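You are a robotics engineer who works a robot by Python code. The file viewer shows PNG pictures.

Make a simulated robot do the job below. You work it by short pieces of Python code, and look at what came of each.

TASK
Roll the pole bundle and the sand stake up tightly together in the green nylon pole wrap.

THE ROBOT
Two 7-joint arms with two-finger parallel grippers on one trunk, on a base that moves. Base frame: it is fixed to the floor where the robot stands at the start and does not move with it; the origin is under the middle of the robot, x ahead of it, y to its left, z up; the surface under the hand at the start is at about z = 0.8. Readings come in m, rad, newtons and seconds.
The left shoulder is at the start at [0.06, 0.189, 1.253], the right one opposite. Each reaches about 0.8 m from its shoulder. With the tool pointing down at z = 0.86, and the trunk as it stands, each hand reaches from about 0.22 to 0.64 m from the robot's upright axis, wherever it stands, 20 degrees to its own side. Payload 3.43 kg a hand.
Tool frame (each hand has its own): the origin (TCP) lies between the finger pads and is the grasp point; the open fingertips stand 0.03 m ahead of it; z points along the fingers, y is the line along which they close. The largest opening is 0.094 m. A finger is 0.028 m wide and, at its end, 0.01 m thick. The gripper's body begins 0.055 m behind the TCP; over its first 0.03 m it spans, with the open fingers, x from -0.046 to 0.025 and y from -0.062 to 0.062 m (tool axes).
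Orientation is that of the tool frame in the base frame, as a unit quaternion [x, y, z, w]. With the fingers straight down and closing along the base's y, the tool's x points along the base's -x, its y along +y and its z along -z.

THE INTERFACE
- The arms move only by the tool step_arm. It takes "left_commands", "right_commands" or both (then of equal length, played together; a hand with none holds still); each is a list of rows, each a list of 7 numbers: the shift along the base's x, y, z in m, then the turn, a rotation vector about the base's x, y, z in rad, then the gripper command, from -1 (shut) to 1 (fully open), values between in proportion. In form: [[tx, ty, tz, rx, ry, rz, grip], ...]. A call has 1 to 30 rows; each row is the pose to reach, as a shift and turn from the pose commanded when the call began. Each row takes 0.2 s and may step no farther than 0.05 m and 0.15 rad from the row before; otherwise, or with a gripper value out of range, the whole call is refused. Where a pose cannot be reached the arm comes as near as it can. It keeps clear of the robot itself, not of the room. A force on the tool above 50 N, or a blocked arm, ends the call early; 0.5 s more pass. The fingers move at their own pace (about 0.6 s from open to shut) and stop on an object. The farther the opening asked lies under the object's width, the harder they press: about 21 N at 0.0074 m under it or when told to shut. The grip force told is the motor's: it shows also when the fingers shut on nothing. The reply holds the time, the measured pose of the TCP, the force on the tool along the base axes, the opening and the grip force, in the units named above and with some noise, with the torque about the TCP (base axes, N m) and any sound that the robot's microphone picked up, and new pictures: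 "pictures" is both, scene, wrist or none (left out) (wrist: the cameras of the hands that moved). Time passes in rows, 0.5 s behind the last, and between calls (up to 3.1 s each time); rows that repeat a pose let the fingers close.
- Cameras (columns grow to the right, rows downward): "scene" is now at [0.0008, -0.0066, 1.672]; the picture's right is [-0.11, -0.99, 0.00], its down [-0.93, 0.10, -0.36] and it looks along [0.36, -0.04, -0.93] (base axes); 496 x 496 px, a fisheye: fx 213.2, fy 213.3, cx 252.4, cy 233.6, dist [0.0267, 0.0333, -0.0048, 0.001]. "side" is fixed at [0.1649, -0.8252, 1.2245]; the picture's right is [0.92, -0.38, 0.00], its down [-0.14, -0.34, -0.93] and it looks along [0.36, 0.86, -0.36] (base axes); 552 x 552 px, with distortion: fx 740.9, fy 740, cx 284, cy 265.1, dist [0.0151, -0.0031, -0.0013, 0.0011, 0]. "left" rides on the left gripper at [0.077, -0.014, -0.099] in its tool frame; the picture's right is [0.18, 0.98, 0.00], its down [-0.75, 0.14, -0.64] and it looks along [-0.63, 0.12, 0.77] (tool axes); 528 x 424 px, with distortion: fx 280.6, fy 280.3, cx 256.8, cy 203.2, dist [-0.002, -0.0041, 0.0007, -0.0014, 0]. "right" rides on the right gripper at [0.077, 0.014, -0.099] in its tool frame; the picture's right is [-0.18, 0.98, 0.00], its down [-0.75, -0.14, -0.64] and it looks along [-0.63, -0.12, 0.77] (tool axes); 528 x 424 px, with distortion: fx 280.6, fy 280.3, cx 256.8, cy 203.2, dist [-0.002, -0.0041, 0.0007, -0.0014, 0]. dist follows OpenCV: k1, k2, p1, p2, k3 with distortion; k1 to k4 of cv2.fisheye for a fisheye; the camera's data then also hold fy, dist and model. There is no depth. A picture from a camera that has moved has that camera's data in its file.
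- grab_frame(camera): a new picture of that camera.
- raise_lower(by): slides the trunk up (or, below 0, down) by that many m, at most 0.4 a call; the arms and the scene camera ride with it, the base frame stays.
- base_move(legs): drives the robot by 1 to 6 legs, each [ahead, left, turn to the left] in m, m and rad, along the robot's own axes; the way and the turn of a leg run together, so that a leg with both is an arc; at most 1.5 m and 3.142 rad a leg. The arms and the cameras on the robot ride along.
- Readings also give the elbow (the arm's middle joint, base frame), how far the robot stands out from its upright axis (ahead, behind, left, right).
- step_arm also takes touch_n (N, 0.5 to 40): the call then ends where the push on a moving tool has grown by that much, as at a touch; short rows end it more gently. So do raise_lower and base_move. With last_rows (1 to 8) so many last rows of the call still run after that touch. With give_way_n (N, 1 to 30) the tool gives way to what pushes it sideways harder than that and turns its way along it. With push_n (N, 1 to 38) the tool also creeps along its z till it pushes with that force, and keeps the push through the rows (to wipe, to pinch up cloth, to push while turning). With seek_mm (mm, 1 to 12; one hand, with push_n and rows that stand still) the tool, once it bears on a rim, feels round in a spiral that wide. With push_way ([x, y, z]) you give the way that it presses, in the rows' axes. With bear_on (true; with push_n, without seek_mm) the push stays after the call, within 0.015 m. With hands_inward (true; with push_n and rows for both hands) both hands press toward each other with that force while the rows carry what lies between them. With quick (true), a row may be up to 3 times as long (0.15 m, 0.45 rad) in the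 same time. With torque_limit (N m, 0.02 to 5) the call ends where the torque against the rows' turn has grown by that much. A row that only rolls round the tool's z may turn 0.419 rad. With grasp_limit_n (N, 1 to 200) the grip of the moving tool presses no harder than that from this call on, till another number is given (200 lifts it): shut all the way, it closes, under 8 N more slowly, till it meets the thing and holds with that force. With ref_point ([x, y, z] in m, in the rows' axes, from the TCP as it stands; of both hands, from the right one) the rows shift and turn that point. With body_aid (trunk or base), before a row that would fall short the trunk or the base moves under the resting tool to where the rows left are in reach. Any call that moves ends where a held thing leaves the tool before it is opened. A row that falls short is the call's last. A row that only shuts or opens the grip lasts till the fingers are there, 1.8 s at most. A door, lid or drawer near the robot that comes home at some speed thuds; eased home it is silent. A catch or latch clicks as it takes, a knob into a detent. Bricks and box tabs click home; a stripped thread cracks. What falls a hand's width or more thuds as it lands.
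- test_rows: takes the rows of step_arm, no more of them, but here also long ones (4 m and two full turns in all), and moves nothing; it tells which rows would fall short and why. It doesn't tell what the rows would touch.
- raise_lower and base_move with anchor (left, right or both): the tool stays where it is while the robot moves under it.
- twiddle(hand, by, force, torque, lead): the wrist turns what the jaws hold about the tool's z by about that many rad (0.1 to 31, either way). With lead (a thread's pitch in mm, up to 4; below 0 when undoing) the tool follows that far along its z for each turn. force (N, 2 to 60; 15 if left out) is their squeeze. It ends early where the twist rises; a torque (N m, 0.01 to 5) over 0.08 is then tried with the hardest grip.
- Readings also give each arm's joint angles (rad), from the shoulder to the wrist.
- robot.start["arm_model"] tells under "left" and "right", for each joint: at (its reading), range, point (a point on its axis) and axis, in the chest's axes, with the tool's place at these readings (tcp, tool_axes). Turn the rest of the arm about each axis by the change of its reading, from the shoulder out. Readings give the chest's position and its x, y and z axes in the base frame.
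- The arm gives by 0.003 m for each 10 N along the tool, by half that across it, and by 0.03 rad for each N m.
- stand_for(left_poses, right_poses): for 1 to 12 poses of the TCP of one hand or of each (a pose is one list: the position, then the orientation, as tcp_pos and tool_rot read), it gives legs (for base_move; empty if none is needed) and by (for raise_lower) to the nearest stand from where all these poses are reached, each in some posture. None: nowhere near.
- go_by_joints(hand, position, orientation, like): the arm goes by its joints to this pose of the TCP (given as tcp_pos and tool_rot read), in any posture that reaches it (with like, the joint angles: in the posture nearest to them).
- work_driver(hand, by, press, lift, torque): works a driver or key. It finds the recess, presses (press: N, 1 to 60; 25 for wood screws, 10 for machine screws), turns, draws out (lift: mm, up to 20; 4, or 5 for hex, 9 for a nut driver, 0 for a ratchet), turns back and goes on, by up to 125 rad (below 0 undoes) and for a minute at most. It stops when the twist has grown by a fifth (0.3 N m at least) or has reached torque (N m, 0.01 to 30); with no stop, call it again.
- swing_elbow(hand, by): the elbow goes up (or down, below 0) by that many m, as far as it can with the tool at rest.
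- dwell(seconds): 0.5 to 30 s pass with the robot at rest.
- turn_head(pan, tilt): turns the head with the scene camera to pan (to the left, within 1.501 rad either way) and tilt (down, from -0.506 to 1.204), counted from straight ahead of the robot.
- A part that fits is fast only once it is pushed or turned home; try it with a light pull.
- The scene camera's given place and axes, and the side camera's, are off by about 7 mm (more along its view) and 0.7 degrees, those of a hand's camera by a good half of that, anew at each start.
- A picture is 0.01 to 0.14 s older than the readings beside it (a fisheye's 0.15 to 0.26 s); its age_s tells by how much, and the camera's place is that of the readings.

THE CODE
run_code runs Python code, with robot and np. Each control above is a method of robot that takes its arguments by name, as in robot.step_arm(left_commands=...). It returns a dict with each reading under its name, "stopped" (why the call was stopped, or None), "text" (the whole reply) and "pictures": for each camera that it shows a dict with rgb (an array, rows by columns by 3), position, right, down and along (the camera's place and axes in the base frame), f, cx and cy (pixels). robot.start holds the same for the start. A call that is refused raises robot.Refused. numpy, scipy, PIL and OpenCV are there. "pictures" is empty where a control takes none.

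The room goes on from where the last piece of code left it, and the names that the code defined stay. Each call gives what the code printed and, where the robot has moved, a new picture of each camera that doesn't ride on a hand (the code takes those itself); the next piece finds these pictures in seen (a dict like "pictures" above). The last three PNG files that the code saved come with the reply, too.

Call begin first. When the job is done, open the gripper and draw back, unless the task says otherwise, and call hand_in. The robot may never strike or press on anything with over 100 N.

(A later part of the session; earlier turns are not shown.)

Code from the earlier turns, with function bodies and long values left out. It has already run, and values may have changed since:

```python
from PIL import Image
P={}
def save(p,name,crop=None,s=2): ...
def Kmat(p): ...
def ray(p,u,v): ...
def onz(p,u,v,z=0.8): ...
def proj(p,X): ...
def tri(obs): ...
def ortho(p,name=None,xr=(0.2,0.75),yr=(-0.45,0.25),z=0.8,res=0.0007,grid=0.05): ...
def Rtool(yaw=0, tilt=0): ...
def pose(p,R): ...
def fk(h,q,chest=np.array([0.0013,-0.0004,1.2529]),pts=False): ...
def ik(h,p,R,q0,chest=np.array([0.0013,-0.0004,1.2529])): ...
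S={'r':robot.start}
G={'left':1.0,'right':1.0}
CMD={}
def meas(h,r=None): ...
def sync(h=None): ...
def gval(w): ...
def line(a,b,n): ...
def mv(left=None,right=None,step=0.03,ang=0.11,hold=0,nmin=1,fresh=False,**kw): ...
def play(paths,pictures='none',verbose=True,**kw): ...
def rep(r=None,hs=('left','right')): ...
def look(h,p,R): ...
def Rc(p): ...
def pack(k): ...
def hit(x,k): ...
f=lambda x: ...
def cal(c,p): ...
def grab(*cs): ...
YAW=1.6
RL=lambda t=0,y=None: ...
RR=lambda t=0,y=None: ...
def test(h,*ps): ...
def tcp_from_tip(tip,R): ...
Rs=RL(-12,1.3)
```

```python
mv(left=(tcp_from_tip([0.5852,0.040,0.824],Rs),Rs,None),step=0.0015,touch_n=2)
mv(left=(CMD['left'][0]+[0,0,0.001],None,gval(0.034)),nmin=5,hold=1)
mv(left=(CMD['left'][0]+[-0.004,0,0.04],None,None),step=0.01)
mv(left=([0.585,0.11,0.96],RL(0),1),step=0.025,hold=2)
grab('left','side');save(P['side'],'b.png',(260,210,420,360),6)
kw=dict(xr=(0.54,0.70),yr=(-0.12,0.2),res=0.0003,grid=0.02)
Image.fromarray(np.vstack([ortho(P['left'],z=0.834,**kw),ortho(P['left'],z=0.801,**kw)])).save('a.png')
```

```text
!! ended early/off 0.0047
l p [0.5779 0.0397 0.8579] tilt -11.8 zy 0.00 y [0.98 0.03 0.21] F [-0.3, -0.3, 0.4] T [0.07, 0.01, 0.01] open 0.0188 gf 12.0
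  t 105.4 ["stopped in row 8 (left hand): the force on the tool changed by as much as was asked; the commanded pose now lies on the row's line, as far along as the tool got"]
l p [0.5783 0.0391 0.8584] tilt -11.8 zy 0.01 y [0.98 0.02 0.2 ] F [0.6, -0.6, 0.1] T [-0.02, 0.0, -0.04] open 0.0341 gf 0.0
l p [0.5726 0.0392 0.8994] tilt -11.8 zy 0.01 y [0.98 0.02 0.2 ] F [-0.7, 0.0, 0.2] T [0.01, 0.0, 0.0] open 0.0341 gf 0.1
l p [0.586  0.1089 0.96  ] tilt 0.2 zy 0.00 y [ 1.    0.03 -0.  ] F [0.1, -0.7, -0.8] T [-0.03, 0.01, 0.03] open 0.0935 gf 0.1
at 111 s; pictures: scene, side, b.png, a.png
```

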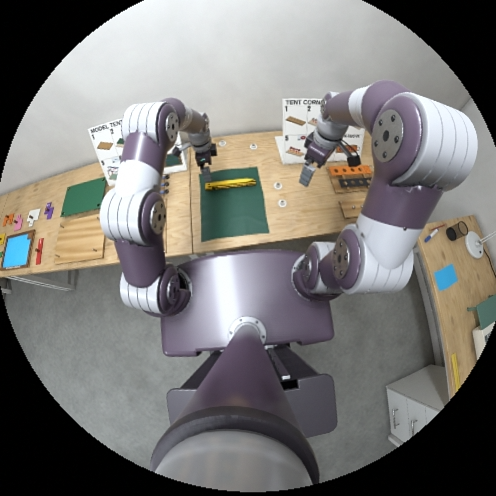

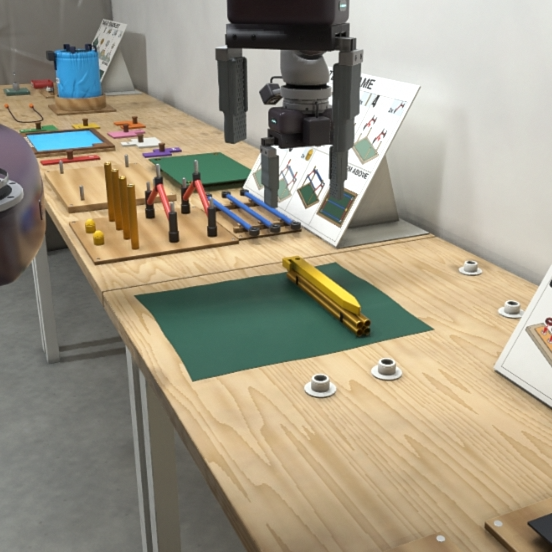

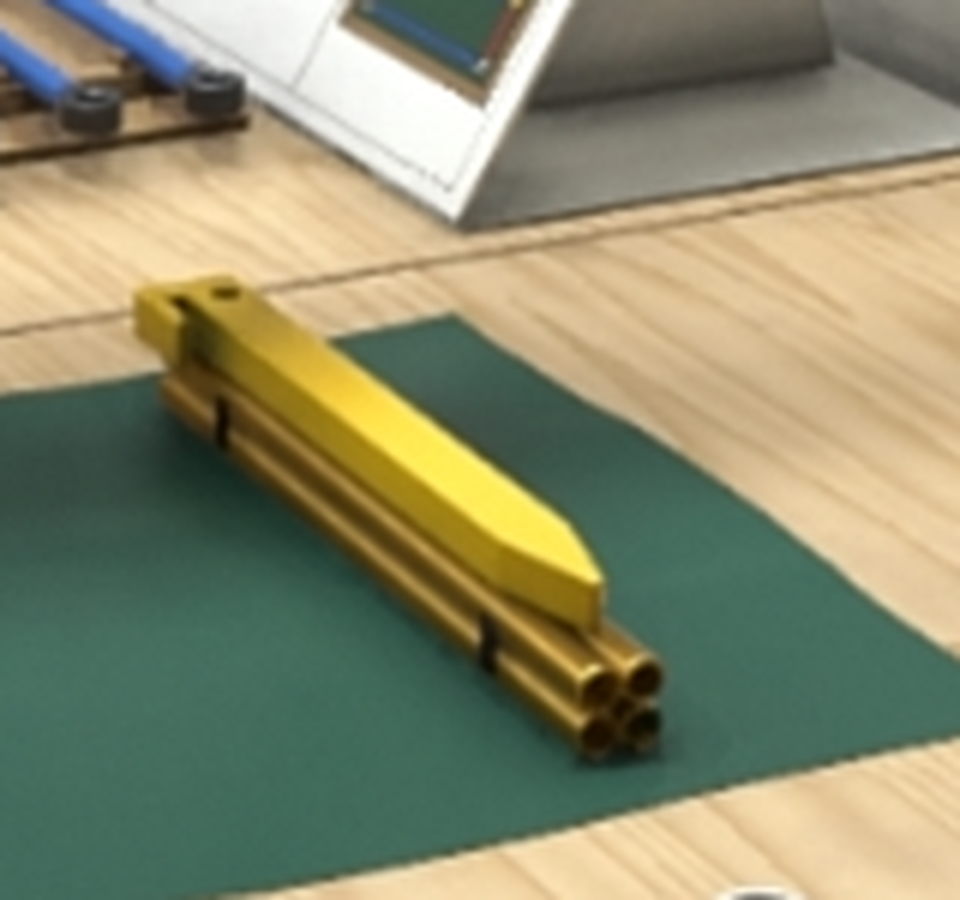

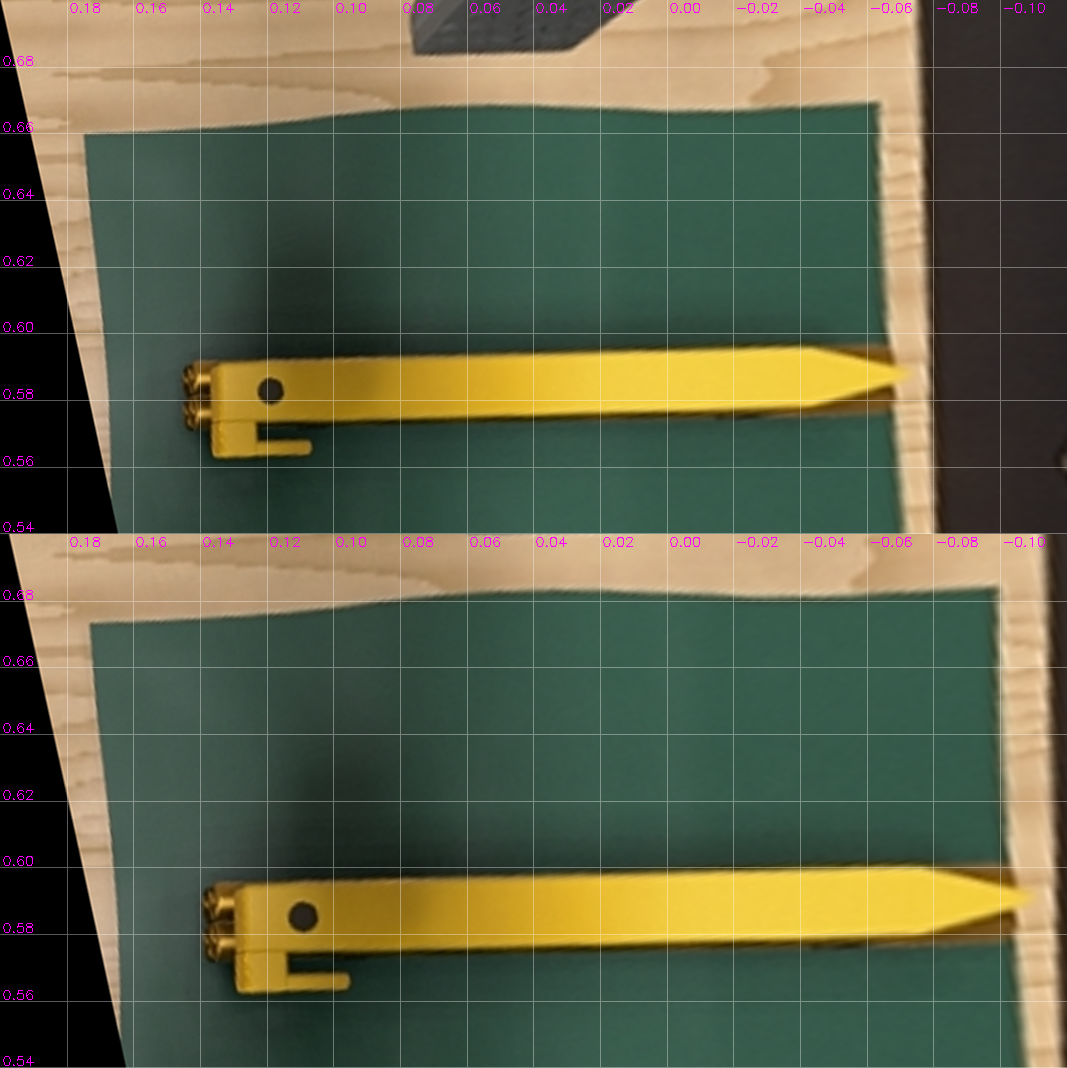

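```python
mv(right=([0.50,-0.18,1.0],RR(0),1),verbose=False)
r=robot.raise_lower(by=0.08);S['r']=r;sync();print(r['chest position'])
YL,YR_=0.101,-0.039
mv(left=([0.58,YL,0.95],RL(0),gval(0.024)),right=([0.584,YR_,0.95],RR(0),gval(0.024)),hold=1)
def test2(*ps):
    a={}
    for k,h in enumerate(('left','right')):
        p0,R0=CMD[h]
        a[h+'_commands']=[[*map(float,np.array([x-(0.002 if k==0 else -0.002),(YL,YR_)[k],z])-p0),*map(float,((RL,RR)[k](t)*R0.inv()).as_rotvec()),0] for x,z,t in ps]
    print(robot.test_rows(**a)['text'])
test2((0.663,0.88,0),(0.663,0.83,0),(0.62,0.89,-20),(0.54,0.86,-60),(0.53,0.85,-75),(0.5,0.85,-90))
print(S['r']['text'])
```

```text
[0.0693, 0.0147, 1.2464]
l p [0.5784 0.1019 0.9505] tilt 0.0 zy 0.00 y [1.   0.03 0.  ] F [0.3, -0.6, -0.7] T [-0.02, 0.02, 0.02] open 0.0253 gf 0.0
r p [ 0.5845 -0.0372  0.9511] tilt -0.0 zy -0.00 y [-1.   -0.03  0.  ] F [-0.3, -0.1, -0.2] T [0.01, -0.06, -0.01] open 0.0239 gf 0.0
left hand would fall short: row 5, 6 (row 5: joint 3, 6 at its end (1 is at the shoulder); short by 0.013 m and 0.244 rad; another posture of the arm reaches the last pose; with body_aid the robot looks for a place from which the rows are in reach)
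right hand would fall short: row 2, 5, 6 (row 2: joint 6 at its end (1 is at the shoulder); short by 0.007 m and 0.0 rad; another posture of the arm reaches the last pose; with body_aid the robot looks for a place from which the rows are in reach)
time: 117.0
left_tcp_pos: [0.5784, 0.1019, 0.9505]
left_tool_rot: [0.696, 0.718, 0.001, -0.001]
left_ft_force: [0.3, -0.6, -0.7]
left_wrist_torque: [-0.02, 0.02, 0.02]
left_opening: 0.0253
left_finger_force: 0.0
left_joint angles: [-0.223, 0.866, 0.408, 1.276, -0.005, 0.59, -1.311]
left_elbow: [0.4007, 0.1406, 1.3643]
right_tcp_pos: [0.5845, -0.0372, 0.9511]
right_tool_rot: [0.717, -0.697, 0.001, 0.001]
right_ft_force: [-0.3, -0.1, -0.2]
right_wrist_torque: [0.01, -0.06, -0.01]
right_opening: 0.0239
right_finger_force: 0.0
right_joint angles: [-0.29, 0.892, 0.414, 1.194, -0.003, 0.639, -1.304]
right_elbow: [0.3989, -0.0919, 1.3521]
left joints allow a turn about the tool's z of: [1.571, -4.189]
right joints allow a turn about the tool's z of: [4.189, -1.571]
trunk travel left (down, up): [-0.818, 0.172]
robot x, y, heading: [0.0649, 0.0153, -0.003]
stands out: [0.569, 0.25, 0.267, 0.27]
chest position: [0.0689, 0.0152, 1.2464]
chest axes: [[1.0, 0.0, -0.0021], [0.0, 1.0, 0.0], [0.0021, 0.0, 1.0]]
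head pan, tilt: [-0.113, 1.201]
at 117 s; pictures: scene, side
```

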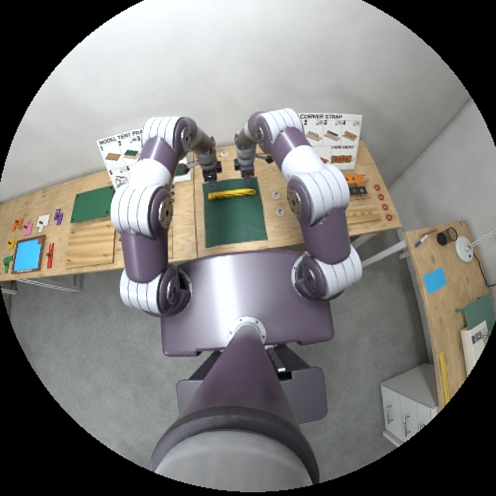

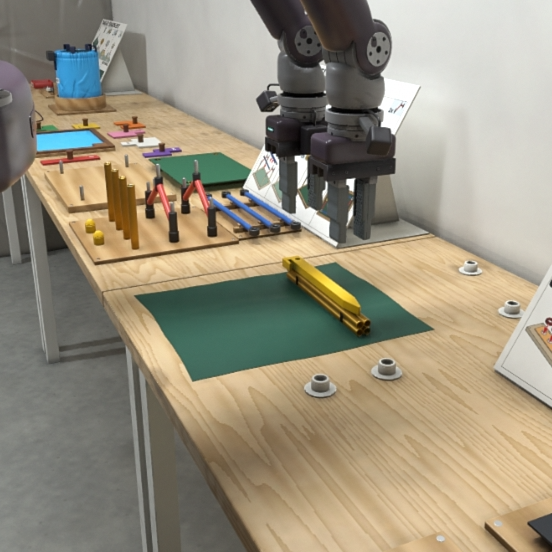

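```python
def ikerr(h,p,R,ch,q0=None):
    q=np.array(S['r'][h+'_joint angles']) if q0 is None else q0
    return ik(h,np.array(p),R,q,np.array(ch))
for zc in (1.30,1.25,1.20,1.15,1.10,1.05):
    ch=[0.069,0.015,zc]
    xm=None
    for x in np.arange(0.60,0.72,0.01):
        q,e=ikerr('right',[x,-0.039,0.83],RR(0),ch)
        if e>0.005: break
        xm=x
    out=[]
    for x in (0.46,0.52,0.58):
        q=None;last=None
        for t in range(0,-95,-5):
            q,e=ikerr('right',[x,-0.03,0.84],RR(t),ch,q)
            if e>0.005: break
            last=t
        out.append(last)
    print(zc,xm,out)
```

```text
1.3 0.64 [-50, -60, -65]
1.25 0.66 [-50, -55, -70]
1.2 0.66 [-50, -55, -65]
1.15 0.67 [-50, -60, -65]
1.1 0.66 [-55, -60, -65]
1.05 0.64 [-60, -65, -70]
at 117 s; pictures: none, as the robot has not moved
```

```python
r=robot.base_move(legs=[[0.013,0.016,0]]);S['r']=r;sync();print(r['robot x, y, heading'],r['stopped'])
r=robot.raise_lower(by=-0.05);S['r']=r;sync();print(r['chest position'])
test2((0.665,0.88,0),(0.665,0.83,0),(0.62,0.89,-20),(0.55,0.86,-55))
XL,XR_=0.661,0.664
mv(left=([XL,YL,0.87],RL(0),gval(0.026)),right=([XR_,YR_,0.87],RR(0),gval(0.026)),hold=1,step=0.02)
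mv(left=([XL,YL,0.84],RL(0),None),right=([XR_,YR_,0.84],RR(0),None),hold=2,step=0.01)
def snap(name='a.png',crop=(250,200,450,360)):
    grab('left','right','side')
    a=Image.fromarray(np.hstack([P['left']['rgb'][:300],P['right']['rgb'][:300]])).resize((1584,450),Image.LANCZOS)
    s=Image.fromarray(P['side']['rgb']).crop(crop); s=s.resize((int(s.width*700/s.height),700),Image.LANCZOS)
    im=Image.new('RGB',(1584,1150)); im.paste(a,(0,0)); im.paste(s,(0,450)); im.save(name)
snap()
```

```text
[0.0767, 0.0303, -0.0] None
[0.0807, 0.0315, 1.1977]
every row is in reach
l p [0.6613 0.1006 0.8709] tilt -0.1 zy 0.00 y [1.   0.03 0.  ] F [-0.1, 0.0, -0.1] T [-0.01, 0.0, 0.02] open 0.0257 gf 0.0
r p [ 0.664  -0.0401  0.869 ] tilt -0.1 zy 0.00 y [-1.   -0.03 -0.  ] F [0.3, 0.3, 0.4] T [-0.03, -0.01, 0.0] open 0.0259 gf 0.0
l p [0.6625 0.1006 0.8392] tilt -0.1 zy 0.00 y [1.   0.03 0.  ] F [-0.6, -0.5, 0.0] T [-0.01, 0.0, -0.01] open 0.0257 gf 0.0
r p [ 0.6651 -0.0396  0.8391] tilt -0.1 zy 0.00 y [-1.   -0.03 -0.  ] F [0.7, -0.4, 0.1] T [0.0, 0.01, -0.03] open 0.0259 gf 0.0
at 123 s; pictures: scene, side, a.png
```

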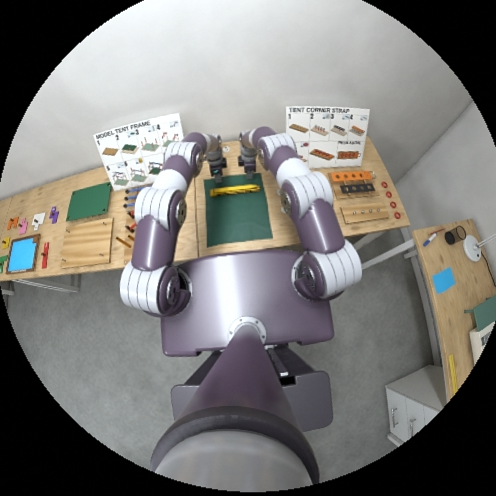

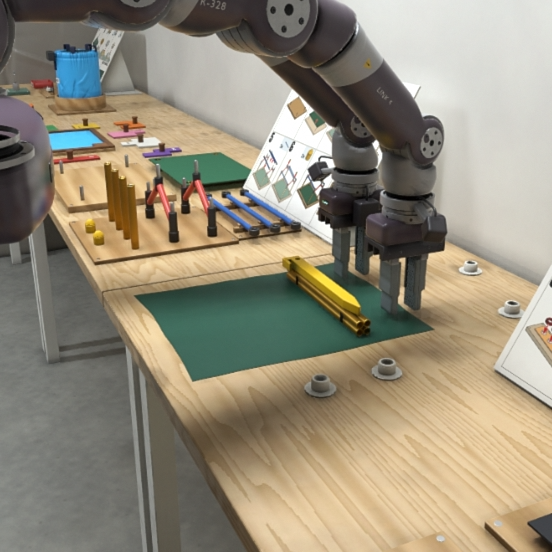

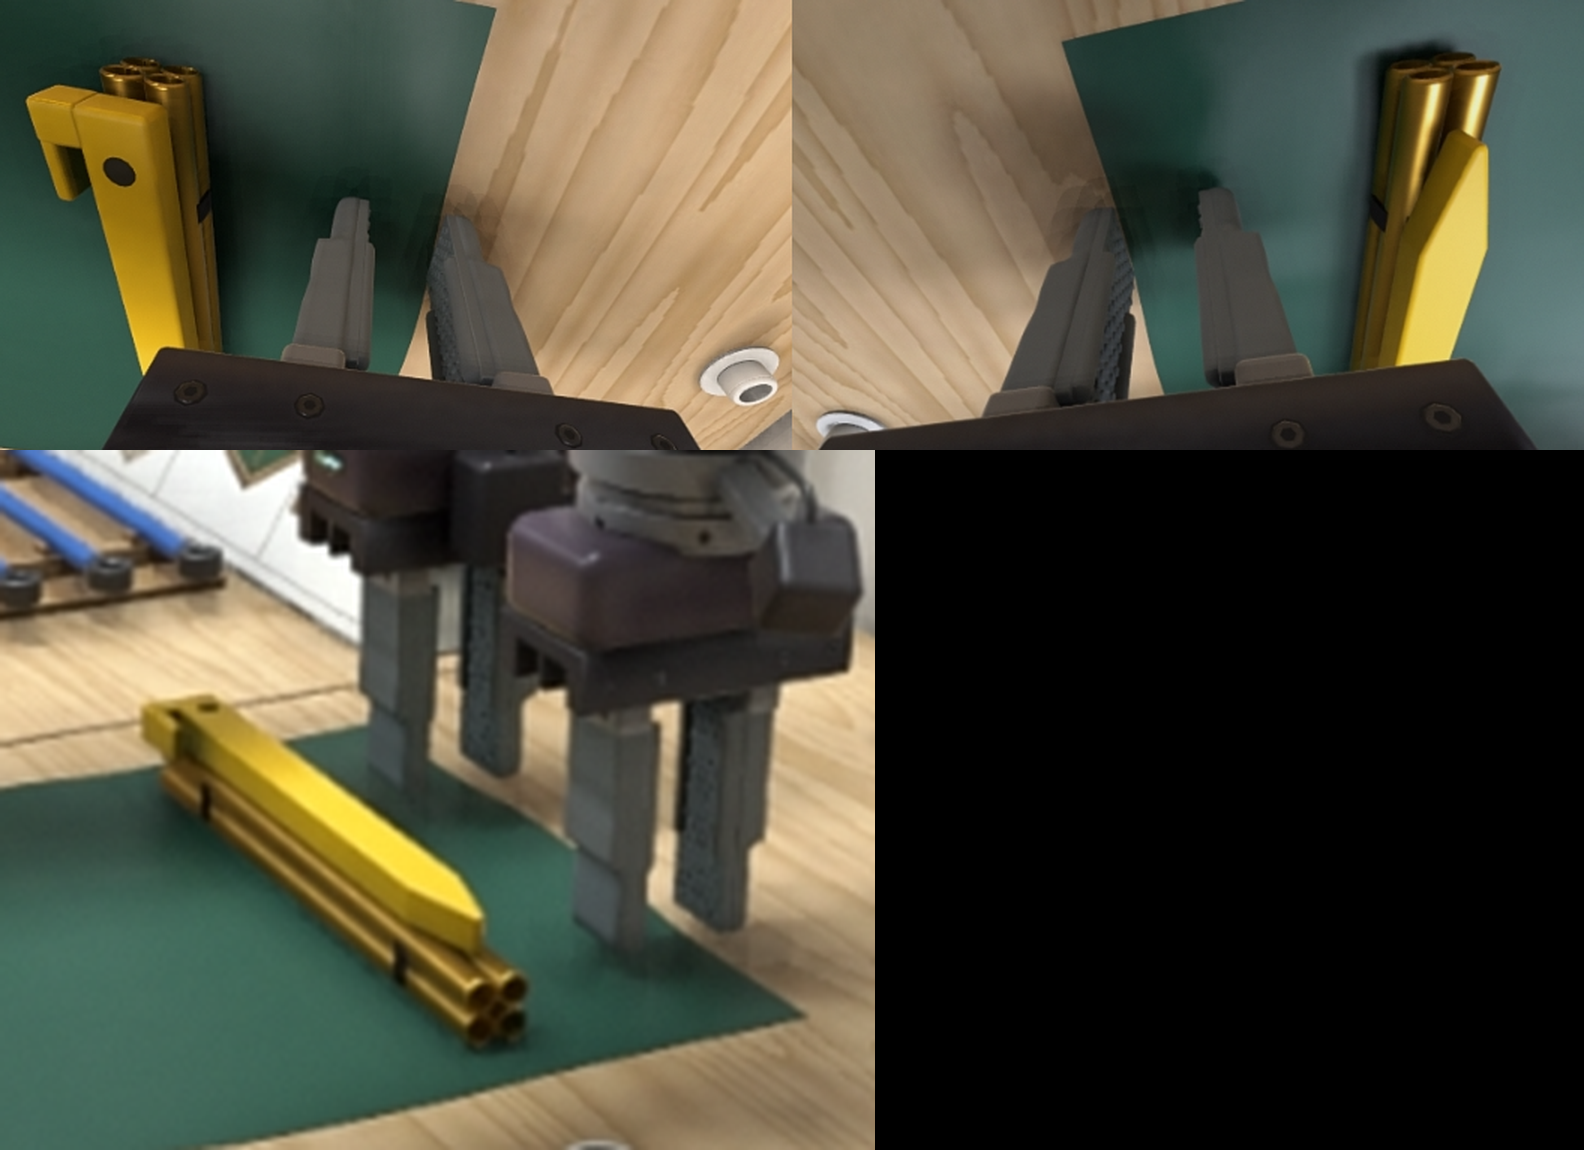

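```python
XL,XR_=0.657,0.660
mv(left=([XL,YL,0.833],RL(0),None),right=([XR_,YR_,0.833],RR(0),None),hold=1,step=0.004)
r=mv(left=(None,None,None),right=(None,None,None),nmin=8,push_n=4)
paths={}
for h in('left','right'):
    p0,R0=CMD[h]; L=[]
    for k in range(1,11):
        L.append((p0+[-0.013*min(k/6,1),0,0],R0,gval(0.026*max(0,1-max(k-1,0)/6))))
    paths[h]=L
r=play(paths,push_n=4,grasp_limit_n=20)
mv(left=(CMD['left'][0]+[-0.004,0,0.02],None,None),right=(CMD['right'][0]+[-0.004,0,0.02],None,None),hold=1,step=0.005)
snap()
```

```text
l p [0.6575 0.1015 0.8322] tilt -0.1 zy 0.00 y [1.   0.03 0.  ] F [0.5, 0.0, -0.4] T [0.02, 0.02, 0.01] open 0.0257 gf 0.0
r p [ 0.6614 -0.0401  0.834 ] tilt -0.1 zy 0.00 y [-1.   -0.03 -0.  ] F [0.3, -0.3, -0.5] T [0.0, -0.01, -0.02] open 0.0259 gf 0.0
l p [0.6575 0.1015 0.8303] tilt -0.1 zy 0.00 y [1.   0.03 0.  ] F [0.1, 0.0, 3.6] T [0.03, 0.02, -0.01] open 0.0257 gf 0.1
r p [ 0.6601 -0.0383  0.831 ] tilt -0.2 zy 0.00 y [-1.   -0.03 -0.  ] F [1.0, -0.5, 4.3] T [0.01, 0.03, -0.04] open 0.0257 gf 0.1
l p [0.6453 0.1013 0.8307] tilt 0.1 zy 0.00 y [ 1.    0.03 -0.  ] F [1.0, -0.3, 4.2] T [-0.01, -0.02, 0.03] open 0.0018 gf 6.9
r p [ 0.6487 -0.039   0.8303] tilt -0.2 zy 0.00 y [-1.   -0.03 -0.  ] F [-0.5, 0.7, 4.9] T [0.03, -0.01, -0.01] open 0.002 gf 4.2
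l p [0.6394 0.1008 0.8485] tilt 0.3 zy 0.00 y [ 1.    0.03 -0.01] F [-0.2, 0.0, 0.3] T [-0.03, 0.02, -0.01] open 0.0018 gf 6.4
r p [ 0.6439 -0.0404  0.8502] tilt -0.1 zy 0.00 y [-1.   -0.03 -0.  ] F [-1.1, 0.4, -0.8] T [0.01, 0.02, 0.01] open 0.002 gf 4.1
at 134 s; pictures: scene, side, a.png
```

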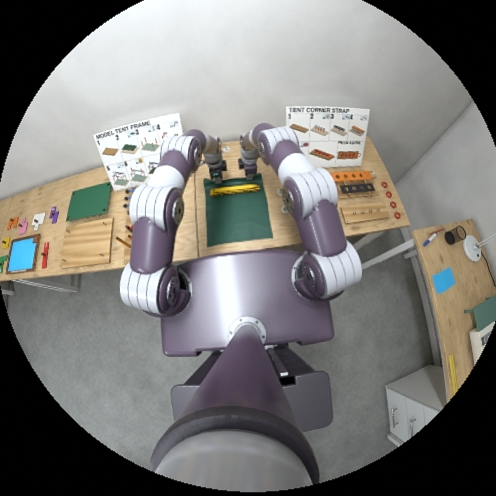

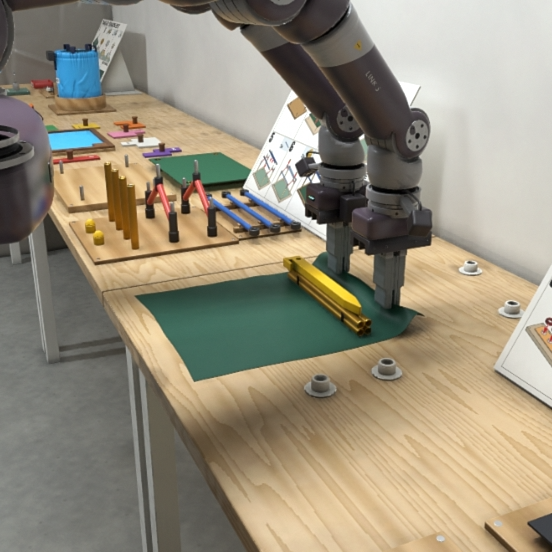

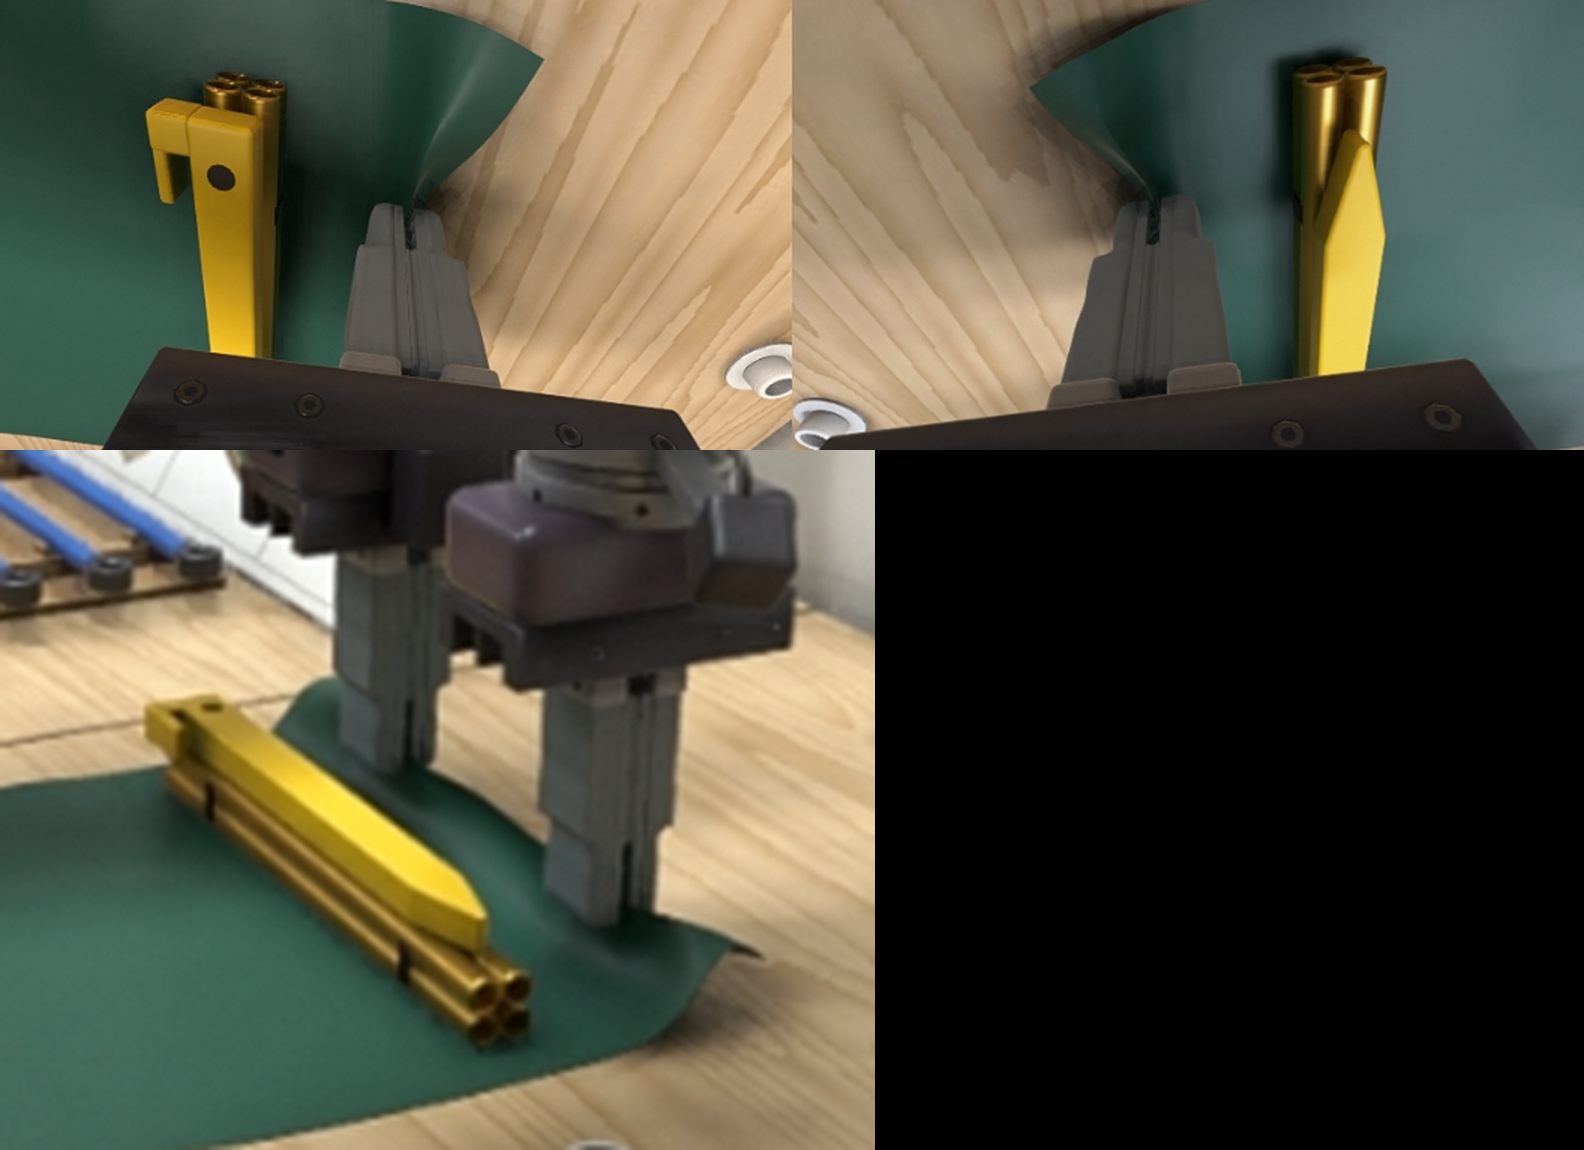

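```python
X0=0.584   # core centre x at y=0.031
def hp(h,x,z,t,y=None,yaw=None):
    # tip at (x,z) in the roll's section, tilt t -> tcp,R
    yaw=YAW if yaw is None else yaw
    y=(YL if h=='left' else YR_) if y is None else y
    R=(RL if h=='left' else RR)(t,yaw)
    return tcp_from_tip([x-(y-0.031)*np.tan(np.radians(yaw)),y,z],R),R
def both(pts,hs=('left','right'),step=0.008,ang=0.08,hold=1,**kw):
    # pts: (tip x, tip z, tilt, grip)
    paths={h:[] for h in hs}; cur={h:(CMD[h][0],CMD[h][1],G[h]) for h in hs}
    for x,z,t,g in pts:
        B={h:(*hp(h,x,z,t),cur[h][2] if g is None else g) for h in hs}
        n=max(1,*[int(np.ceil(max(np.linalg.norm(B[h][0]-cur[h][0])/step,(B[h][1]*cur[h][1].inv()).magnitude()/ang))) for h in hs])
        for h in hs: paths[h]+=line(cur[h],B[h],n); cur[h]=B[h]
    for h in hs: paths[h]+=[cur[h]]*hold
    return play(paths,**kw)
both([(0.632,0.834,-8,-1),(0.618,0.846,-16,-1),(0.602,0.851,-25,-1),(0.588,0.849,-35,-1)])
snap()
```

```text
l p [0.5681 0.1009 0.8729] tilt -35.0 zy 0.02 y [0.82 0.02 0.57] F [-1.0, 0.7, 0.1] T [0.0, -0.03, -0.02] open 0.0018 gf 6.6
r p [ 0.5711 -0.0393  0.8742] tilt -34.5 zy 0.01 y [-0.82 -0.02 -0.57] F [0.2, 0.2, -0.2] T [0.01, -0.01, -0.02] open 0.0019 gf 4.4
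at 138 s; pictures: scene, side, a.png
```

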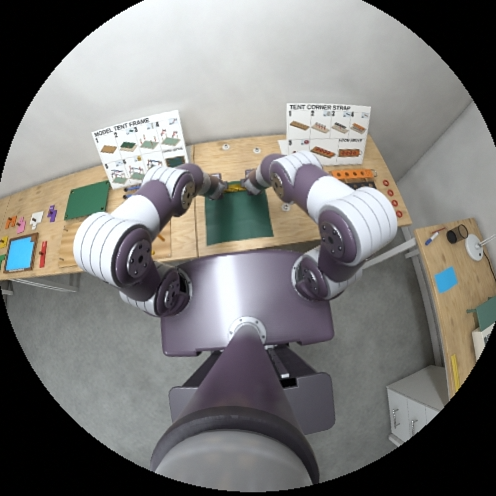

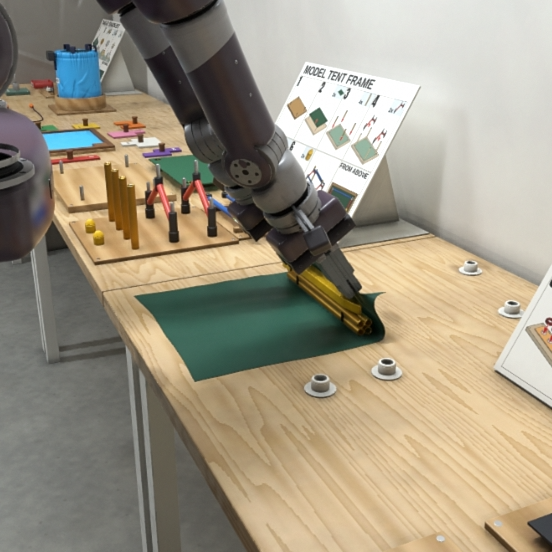

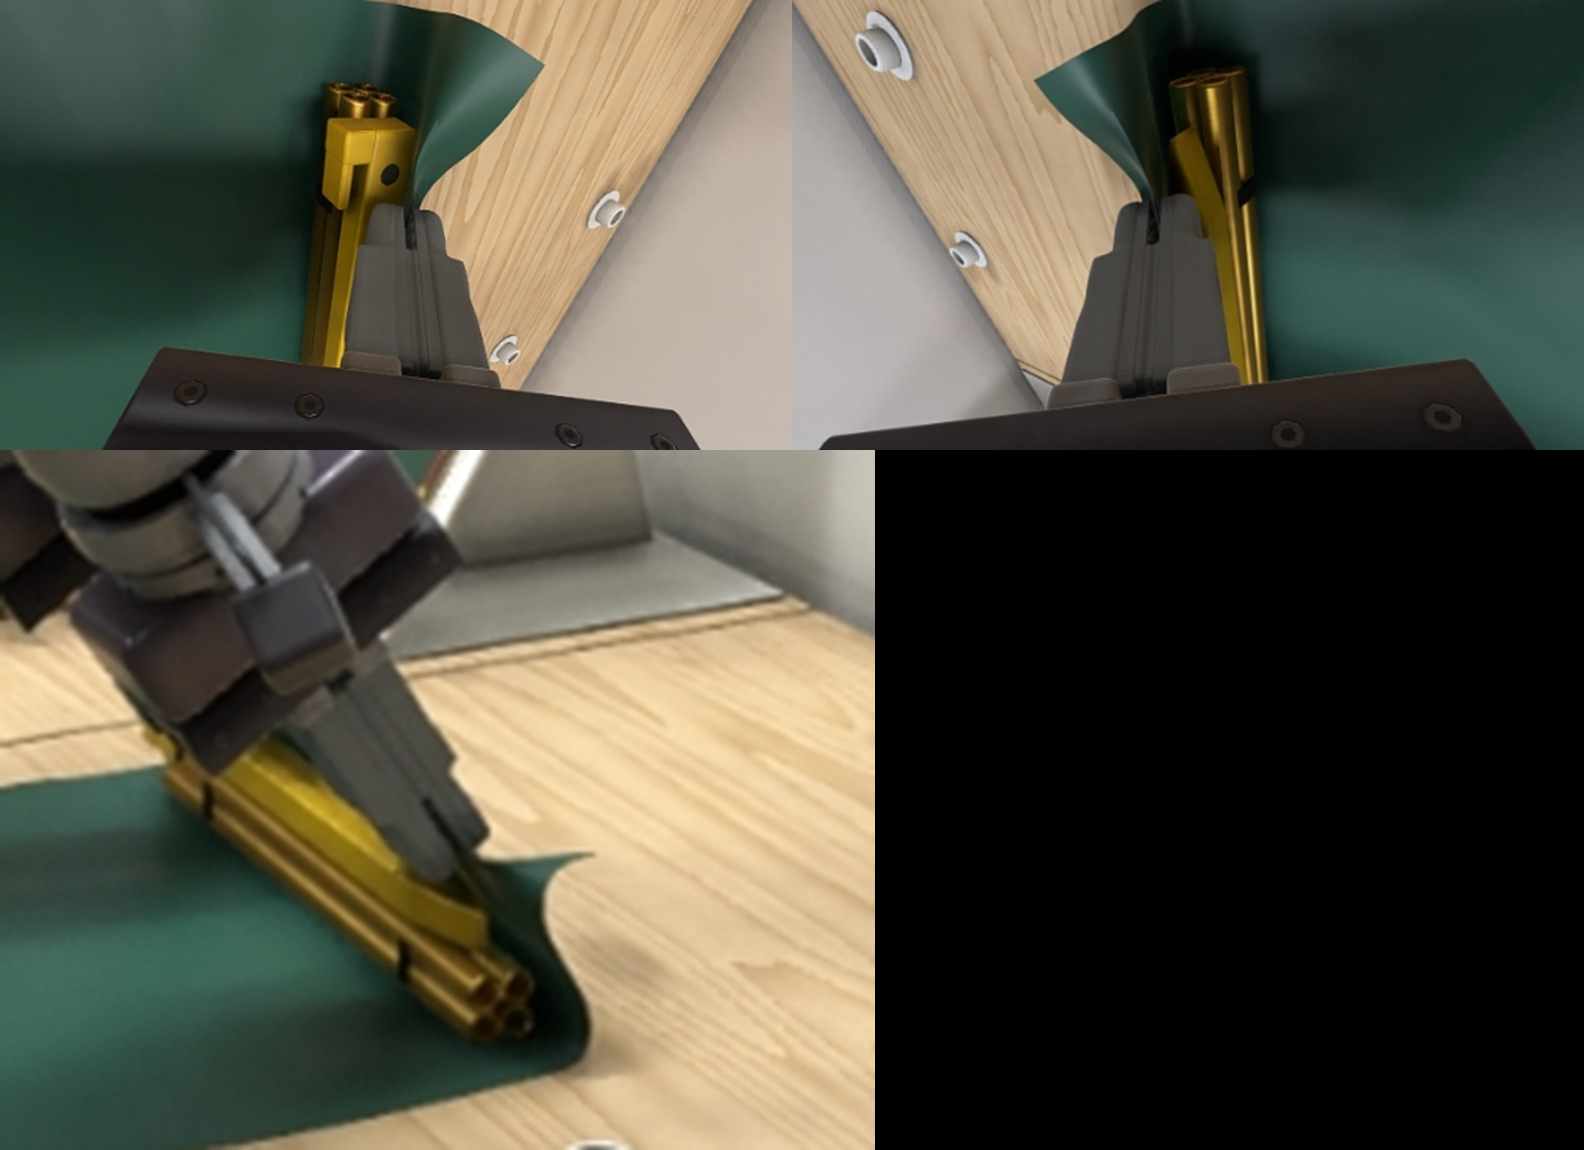

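```python
both([(0.579,0.8455,-50,-1)],step=0.005,ang=0.06)
snap('a.png')
both([(0.576,0.853,-50,gval(0.02))],hs=('left',),step=0.002,hold=2)
both([(0.555,0.872,-50,gval(0.03)),(0.56,0.90,-25,gval(0.05))],hs=('left',),step=0.008,hold=2)
snap('b.png')
```

```text
l p [0.5537 0.1008 0.864 ] tilt -49.8 zy 0.02 y [0.65 0.02 0.76] F [-0.4, -0.3, 0.6] T [-0.04, -0.02, -0.02] open 0.0018 gf 6.6
r p [ 0.5573 -0.0401  0.8645] tilt -49.6 zy 0.02 y [-0.65 -0.02 -0.76] F [0.0, 0.9, 0.4] T [-0.03, -0.02, -0.01] open 0.0019 gf 3.6
l p [0.5504 0.1018 0.8712] tilt -49.8 zy 0.02 y [0.64 0.02 0.76] F [0.1, -0.1, -0.3] T [-0.02, 0.0, -0.02] open 0.0202 gf 0.1
l p [0.5439 0.1003 0.9243] tilt -25.0 zy 0.01 y [0.91 0.02 0.42] F [0.8, -0.4, 0.4] T [0.01, 0.0, 0.0] open 0.05 gf 0.0
at 144 s; pictures: scene, side, a.png, b.png
```

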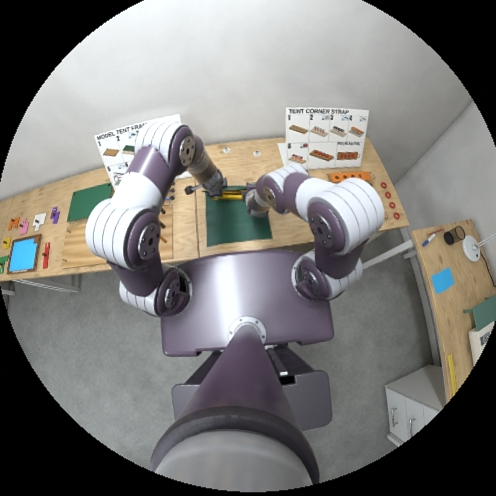

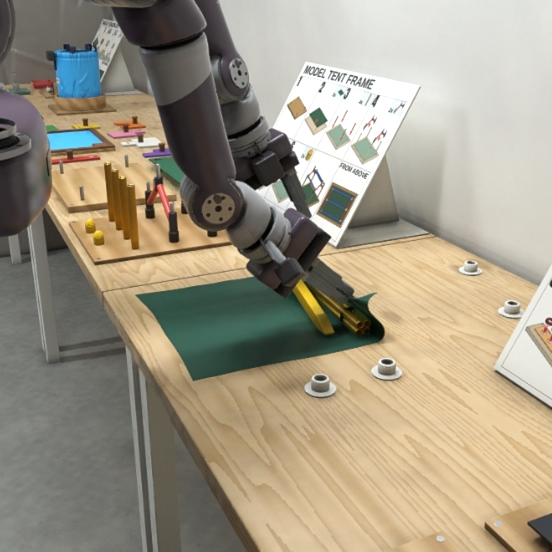

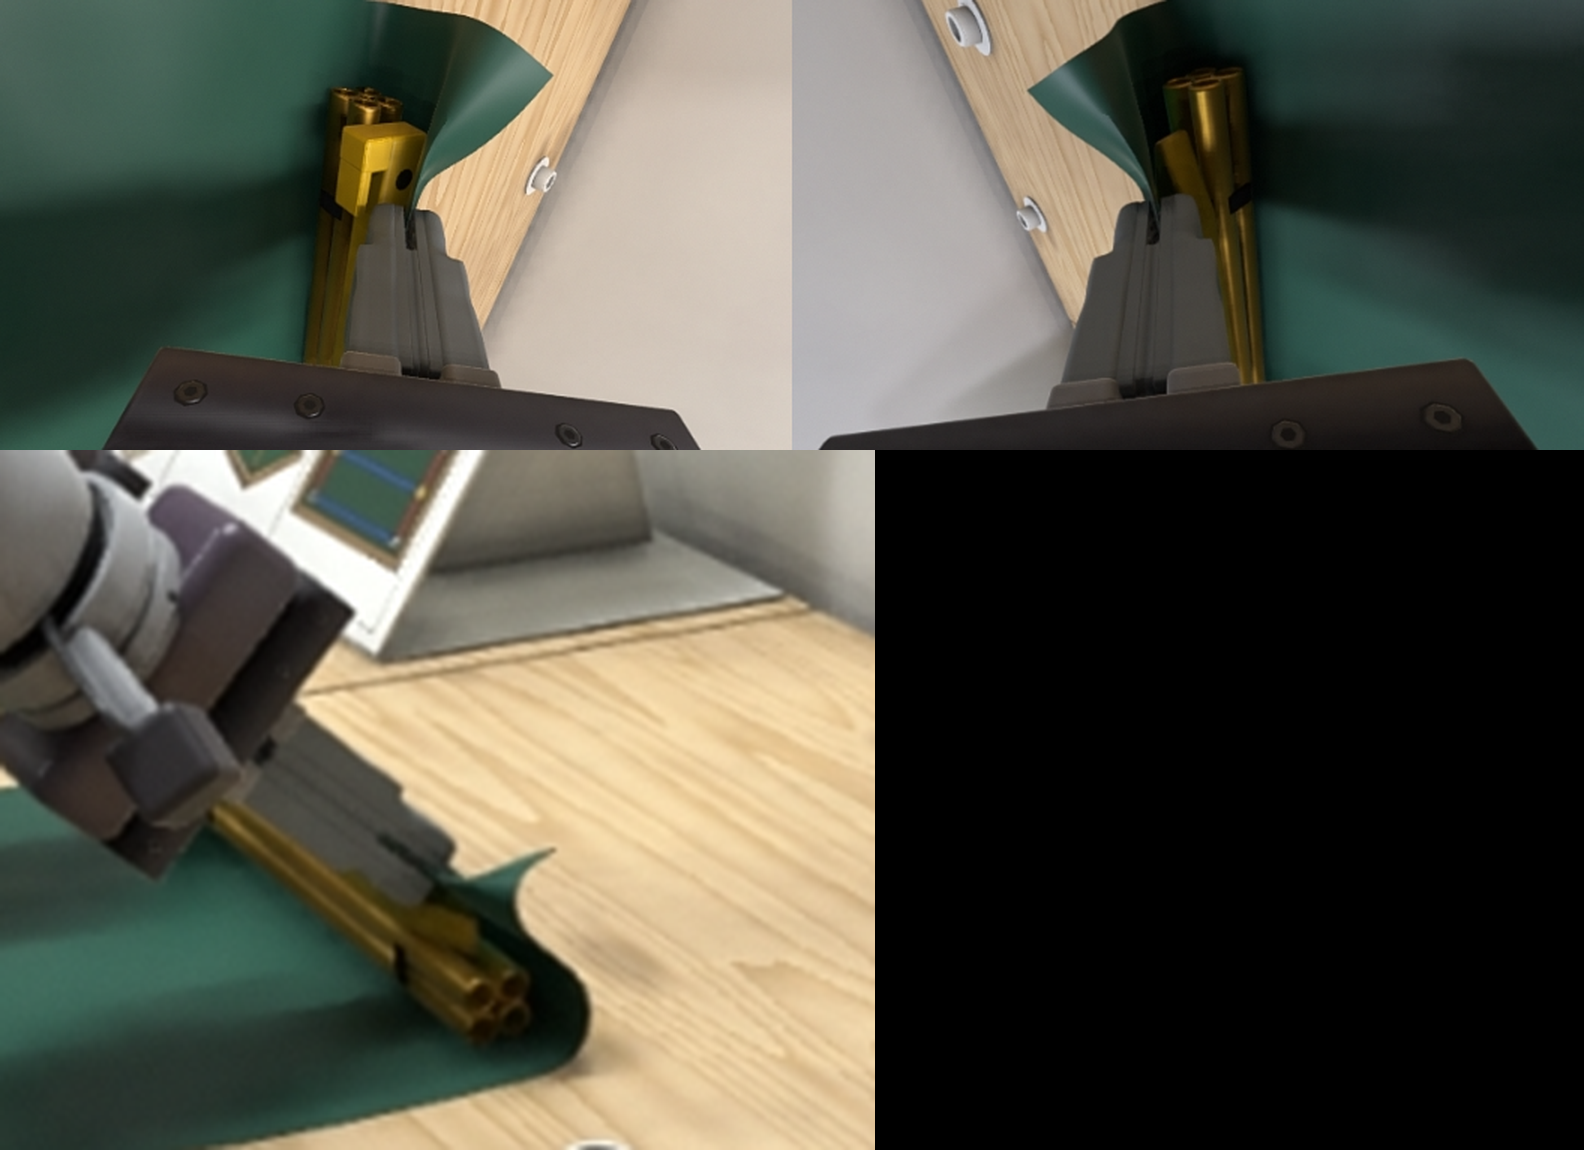

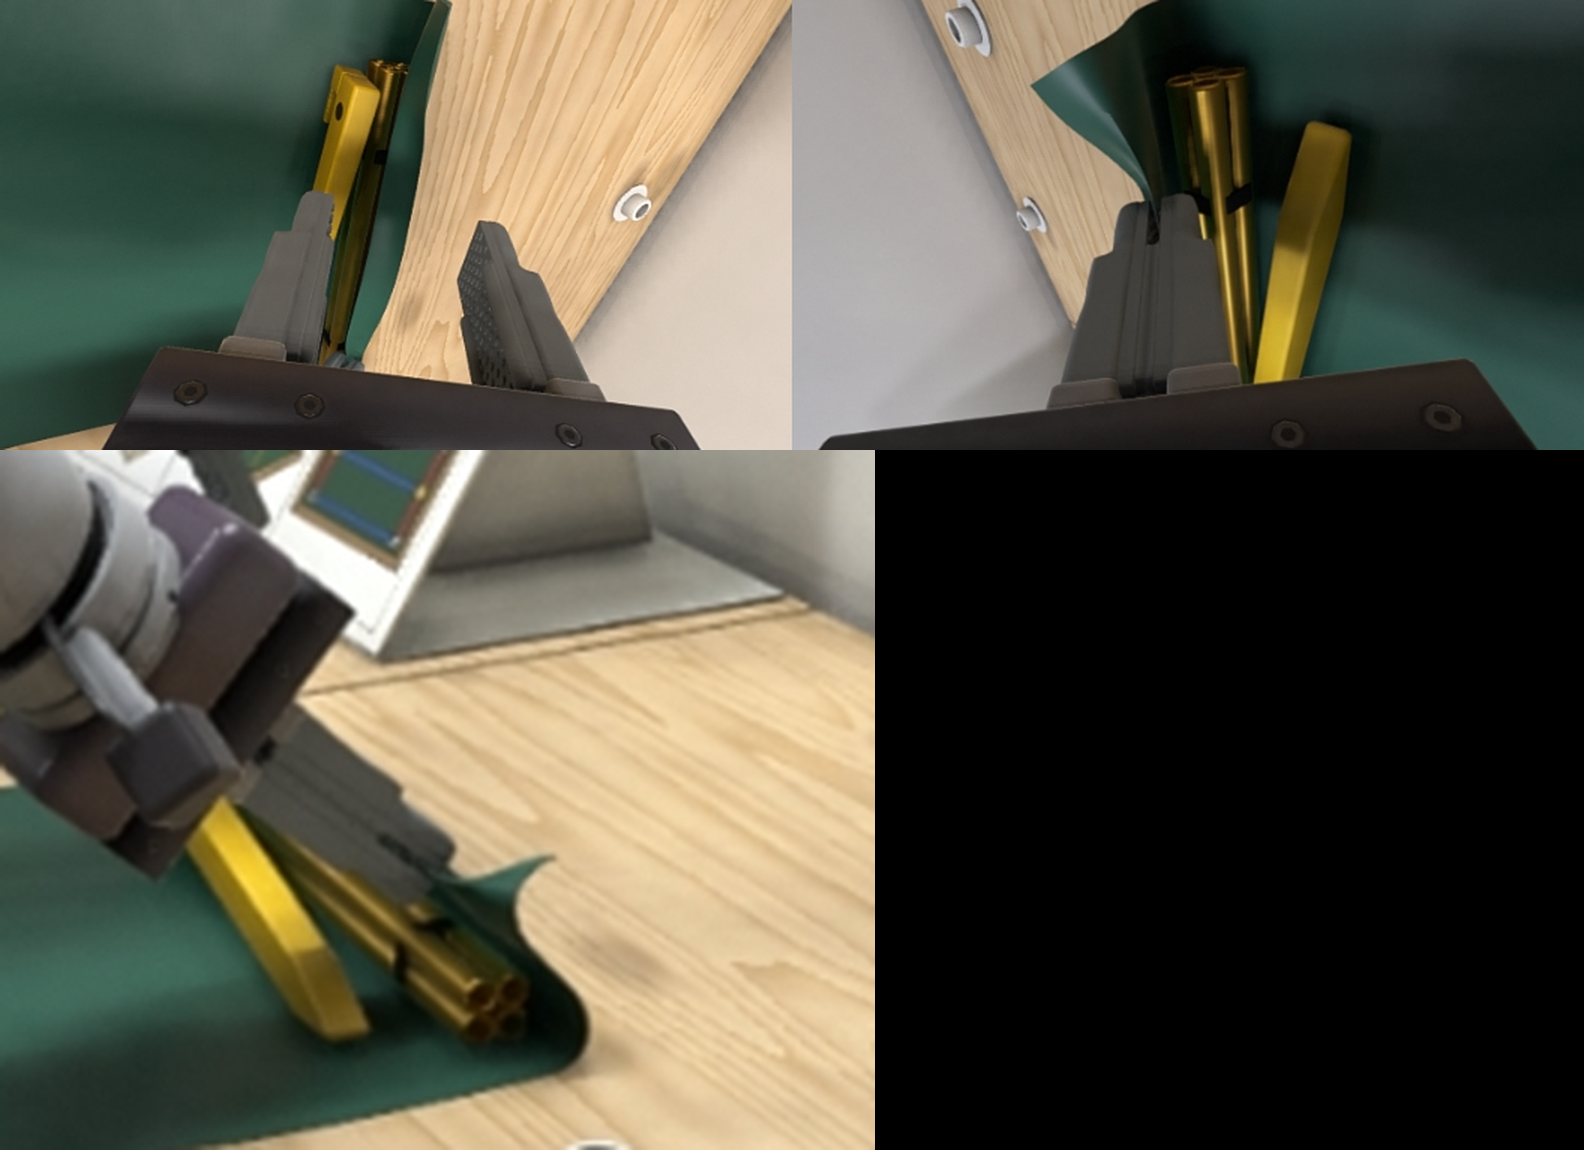

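```python
both([(0.58,0.94,-10,gval(0.05))],hs=('left',),step=0.015,verbose=False)
both([(0.590,0.849,-35,-1),(0.604,0.850,-25,-1),(0.620,0.844,-16,-1),(0.634,0.830,-8,-1),(0.645,0.812,-2,-1),(0.647,0.805,0,-1)],hs=('right',))
both([(0.655,0.806,0,gval(0.02))],hs=('right',),step=0.002,hold=1)
both([(0.655,0.84,-2,None),(0.60,0.92,-2,1)],hs=('right',),step=0.015,hold=1)
mv(left=([0.57,0.13,0.95],RL(0),1),right=([0.57,-0.08,0.95],RR(0),1),hold=2)
snap('b.png')
def tops(name='a.png',z=0.801,xr=(0.50,0.70),res=0.00035):
    kw=dict(xr=xr,yr=(-0.14,0.21),res=res,grid=0.02,z=z)
    Image.fromarray(np.vstack([ortho(P['left'],**kw),ortho(P['right'],**kw)])).save(name)
tops(z=0.815)
```

```text
!! ended early/off 0.0561
r p [ 0.6079 -0.0405  0.8732] tilt -18.0 zy 0.01 y [-0.95 -0.03 -0.31] F [-0.6, -0.1, -0.4] T [0.01, 0.01, 0.01] open 0.0019 gf 3.5
  t 148.9 ["right hand out of reach, approached as far as the arm can: row 10 (row 10: the arm can't take that pose from this posture; short by 0.005 m and 0.035 rad)"]
r p [ 0.6555 -0.038   0.8362] tilt -0.2 zy -0.00 y [-1.   -0.03 -0.  ] F [0.5, 0.4, -0.2] T [-0.01, 0.0, 0.01] open 0.0194 gf 0.1
r p [ 0.6015 -0.0373  0.9505] tilt -2.3 zy 0.00 y [-1.   -0.03 -0.04] F [0.6, 0.3, 0.7] T [0.01, -0.06, -0.01] open 0.094 gf 0.1
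l p [0.57   0.1301 0.9486] tilt 0.2 zy -0.00 y [ 1.    0.03 -0.  ] F [0.2, -0.3, -0.2] T [0.01, 0.01, 0.02] open 0.094 gf 0.2
r p [ 0.5679 -0.0795  0.9503] tilt -0.1 zy 0.00 y [-1.   -0.03 -0.  ] F [0.0, -0.6, 0.4] T [0.0, -0.03, 0.02] open 0.094 gf 0.1
at 160 s; pictures: scene, side, b.png, a.png
```

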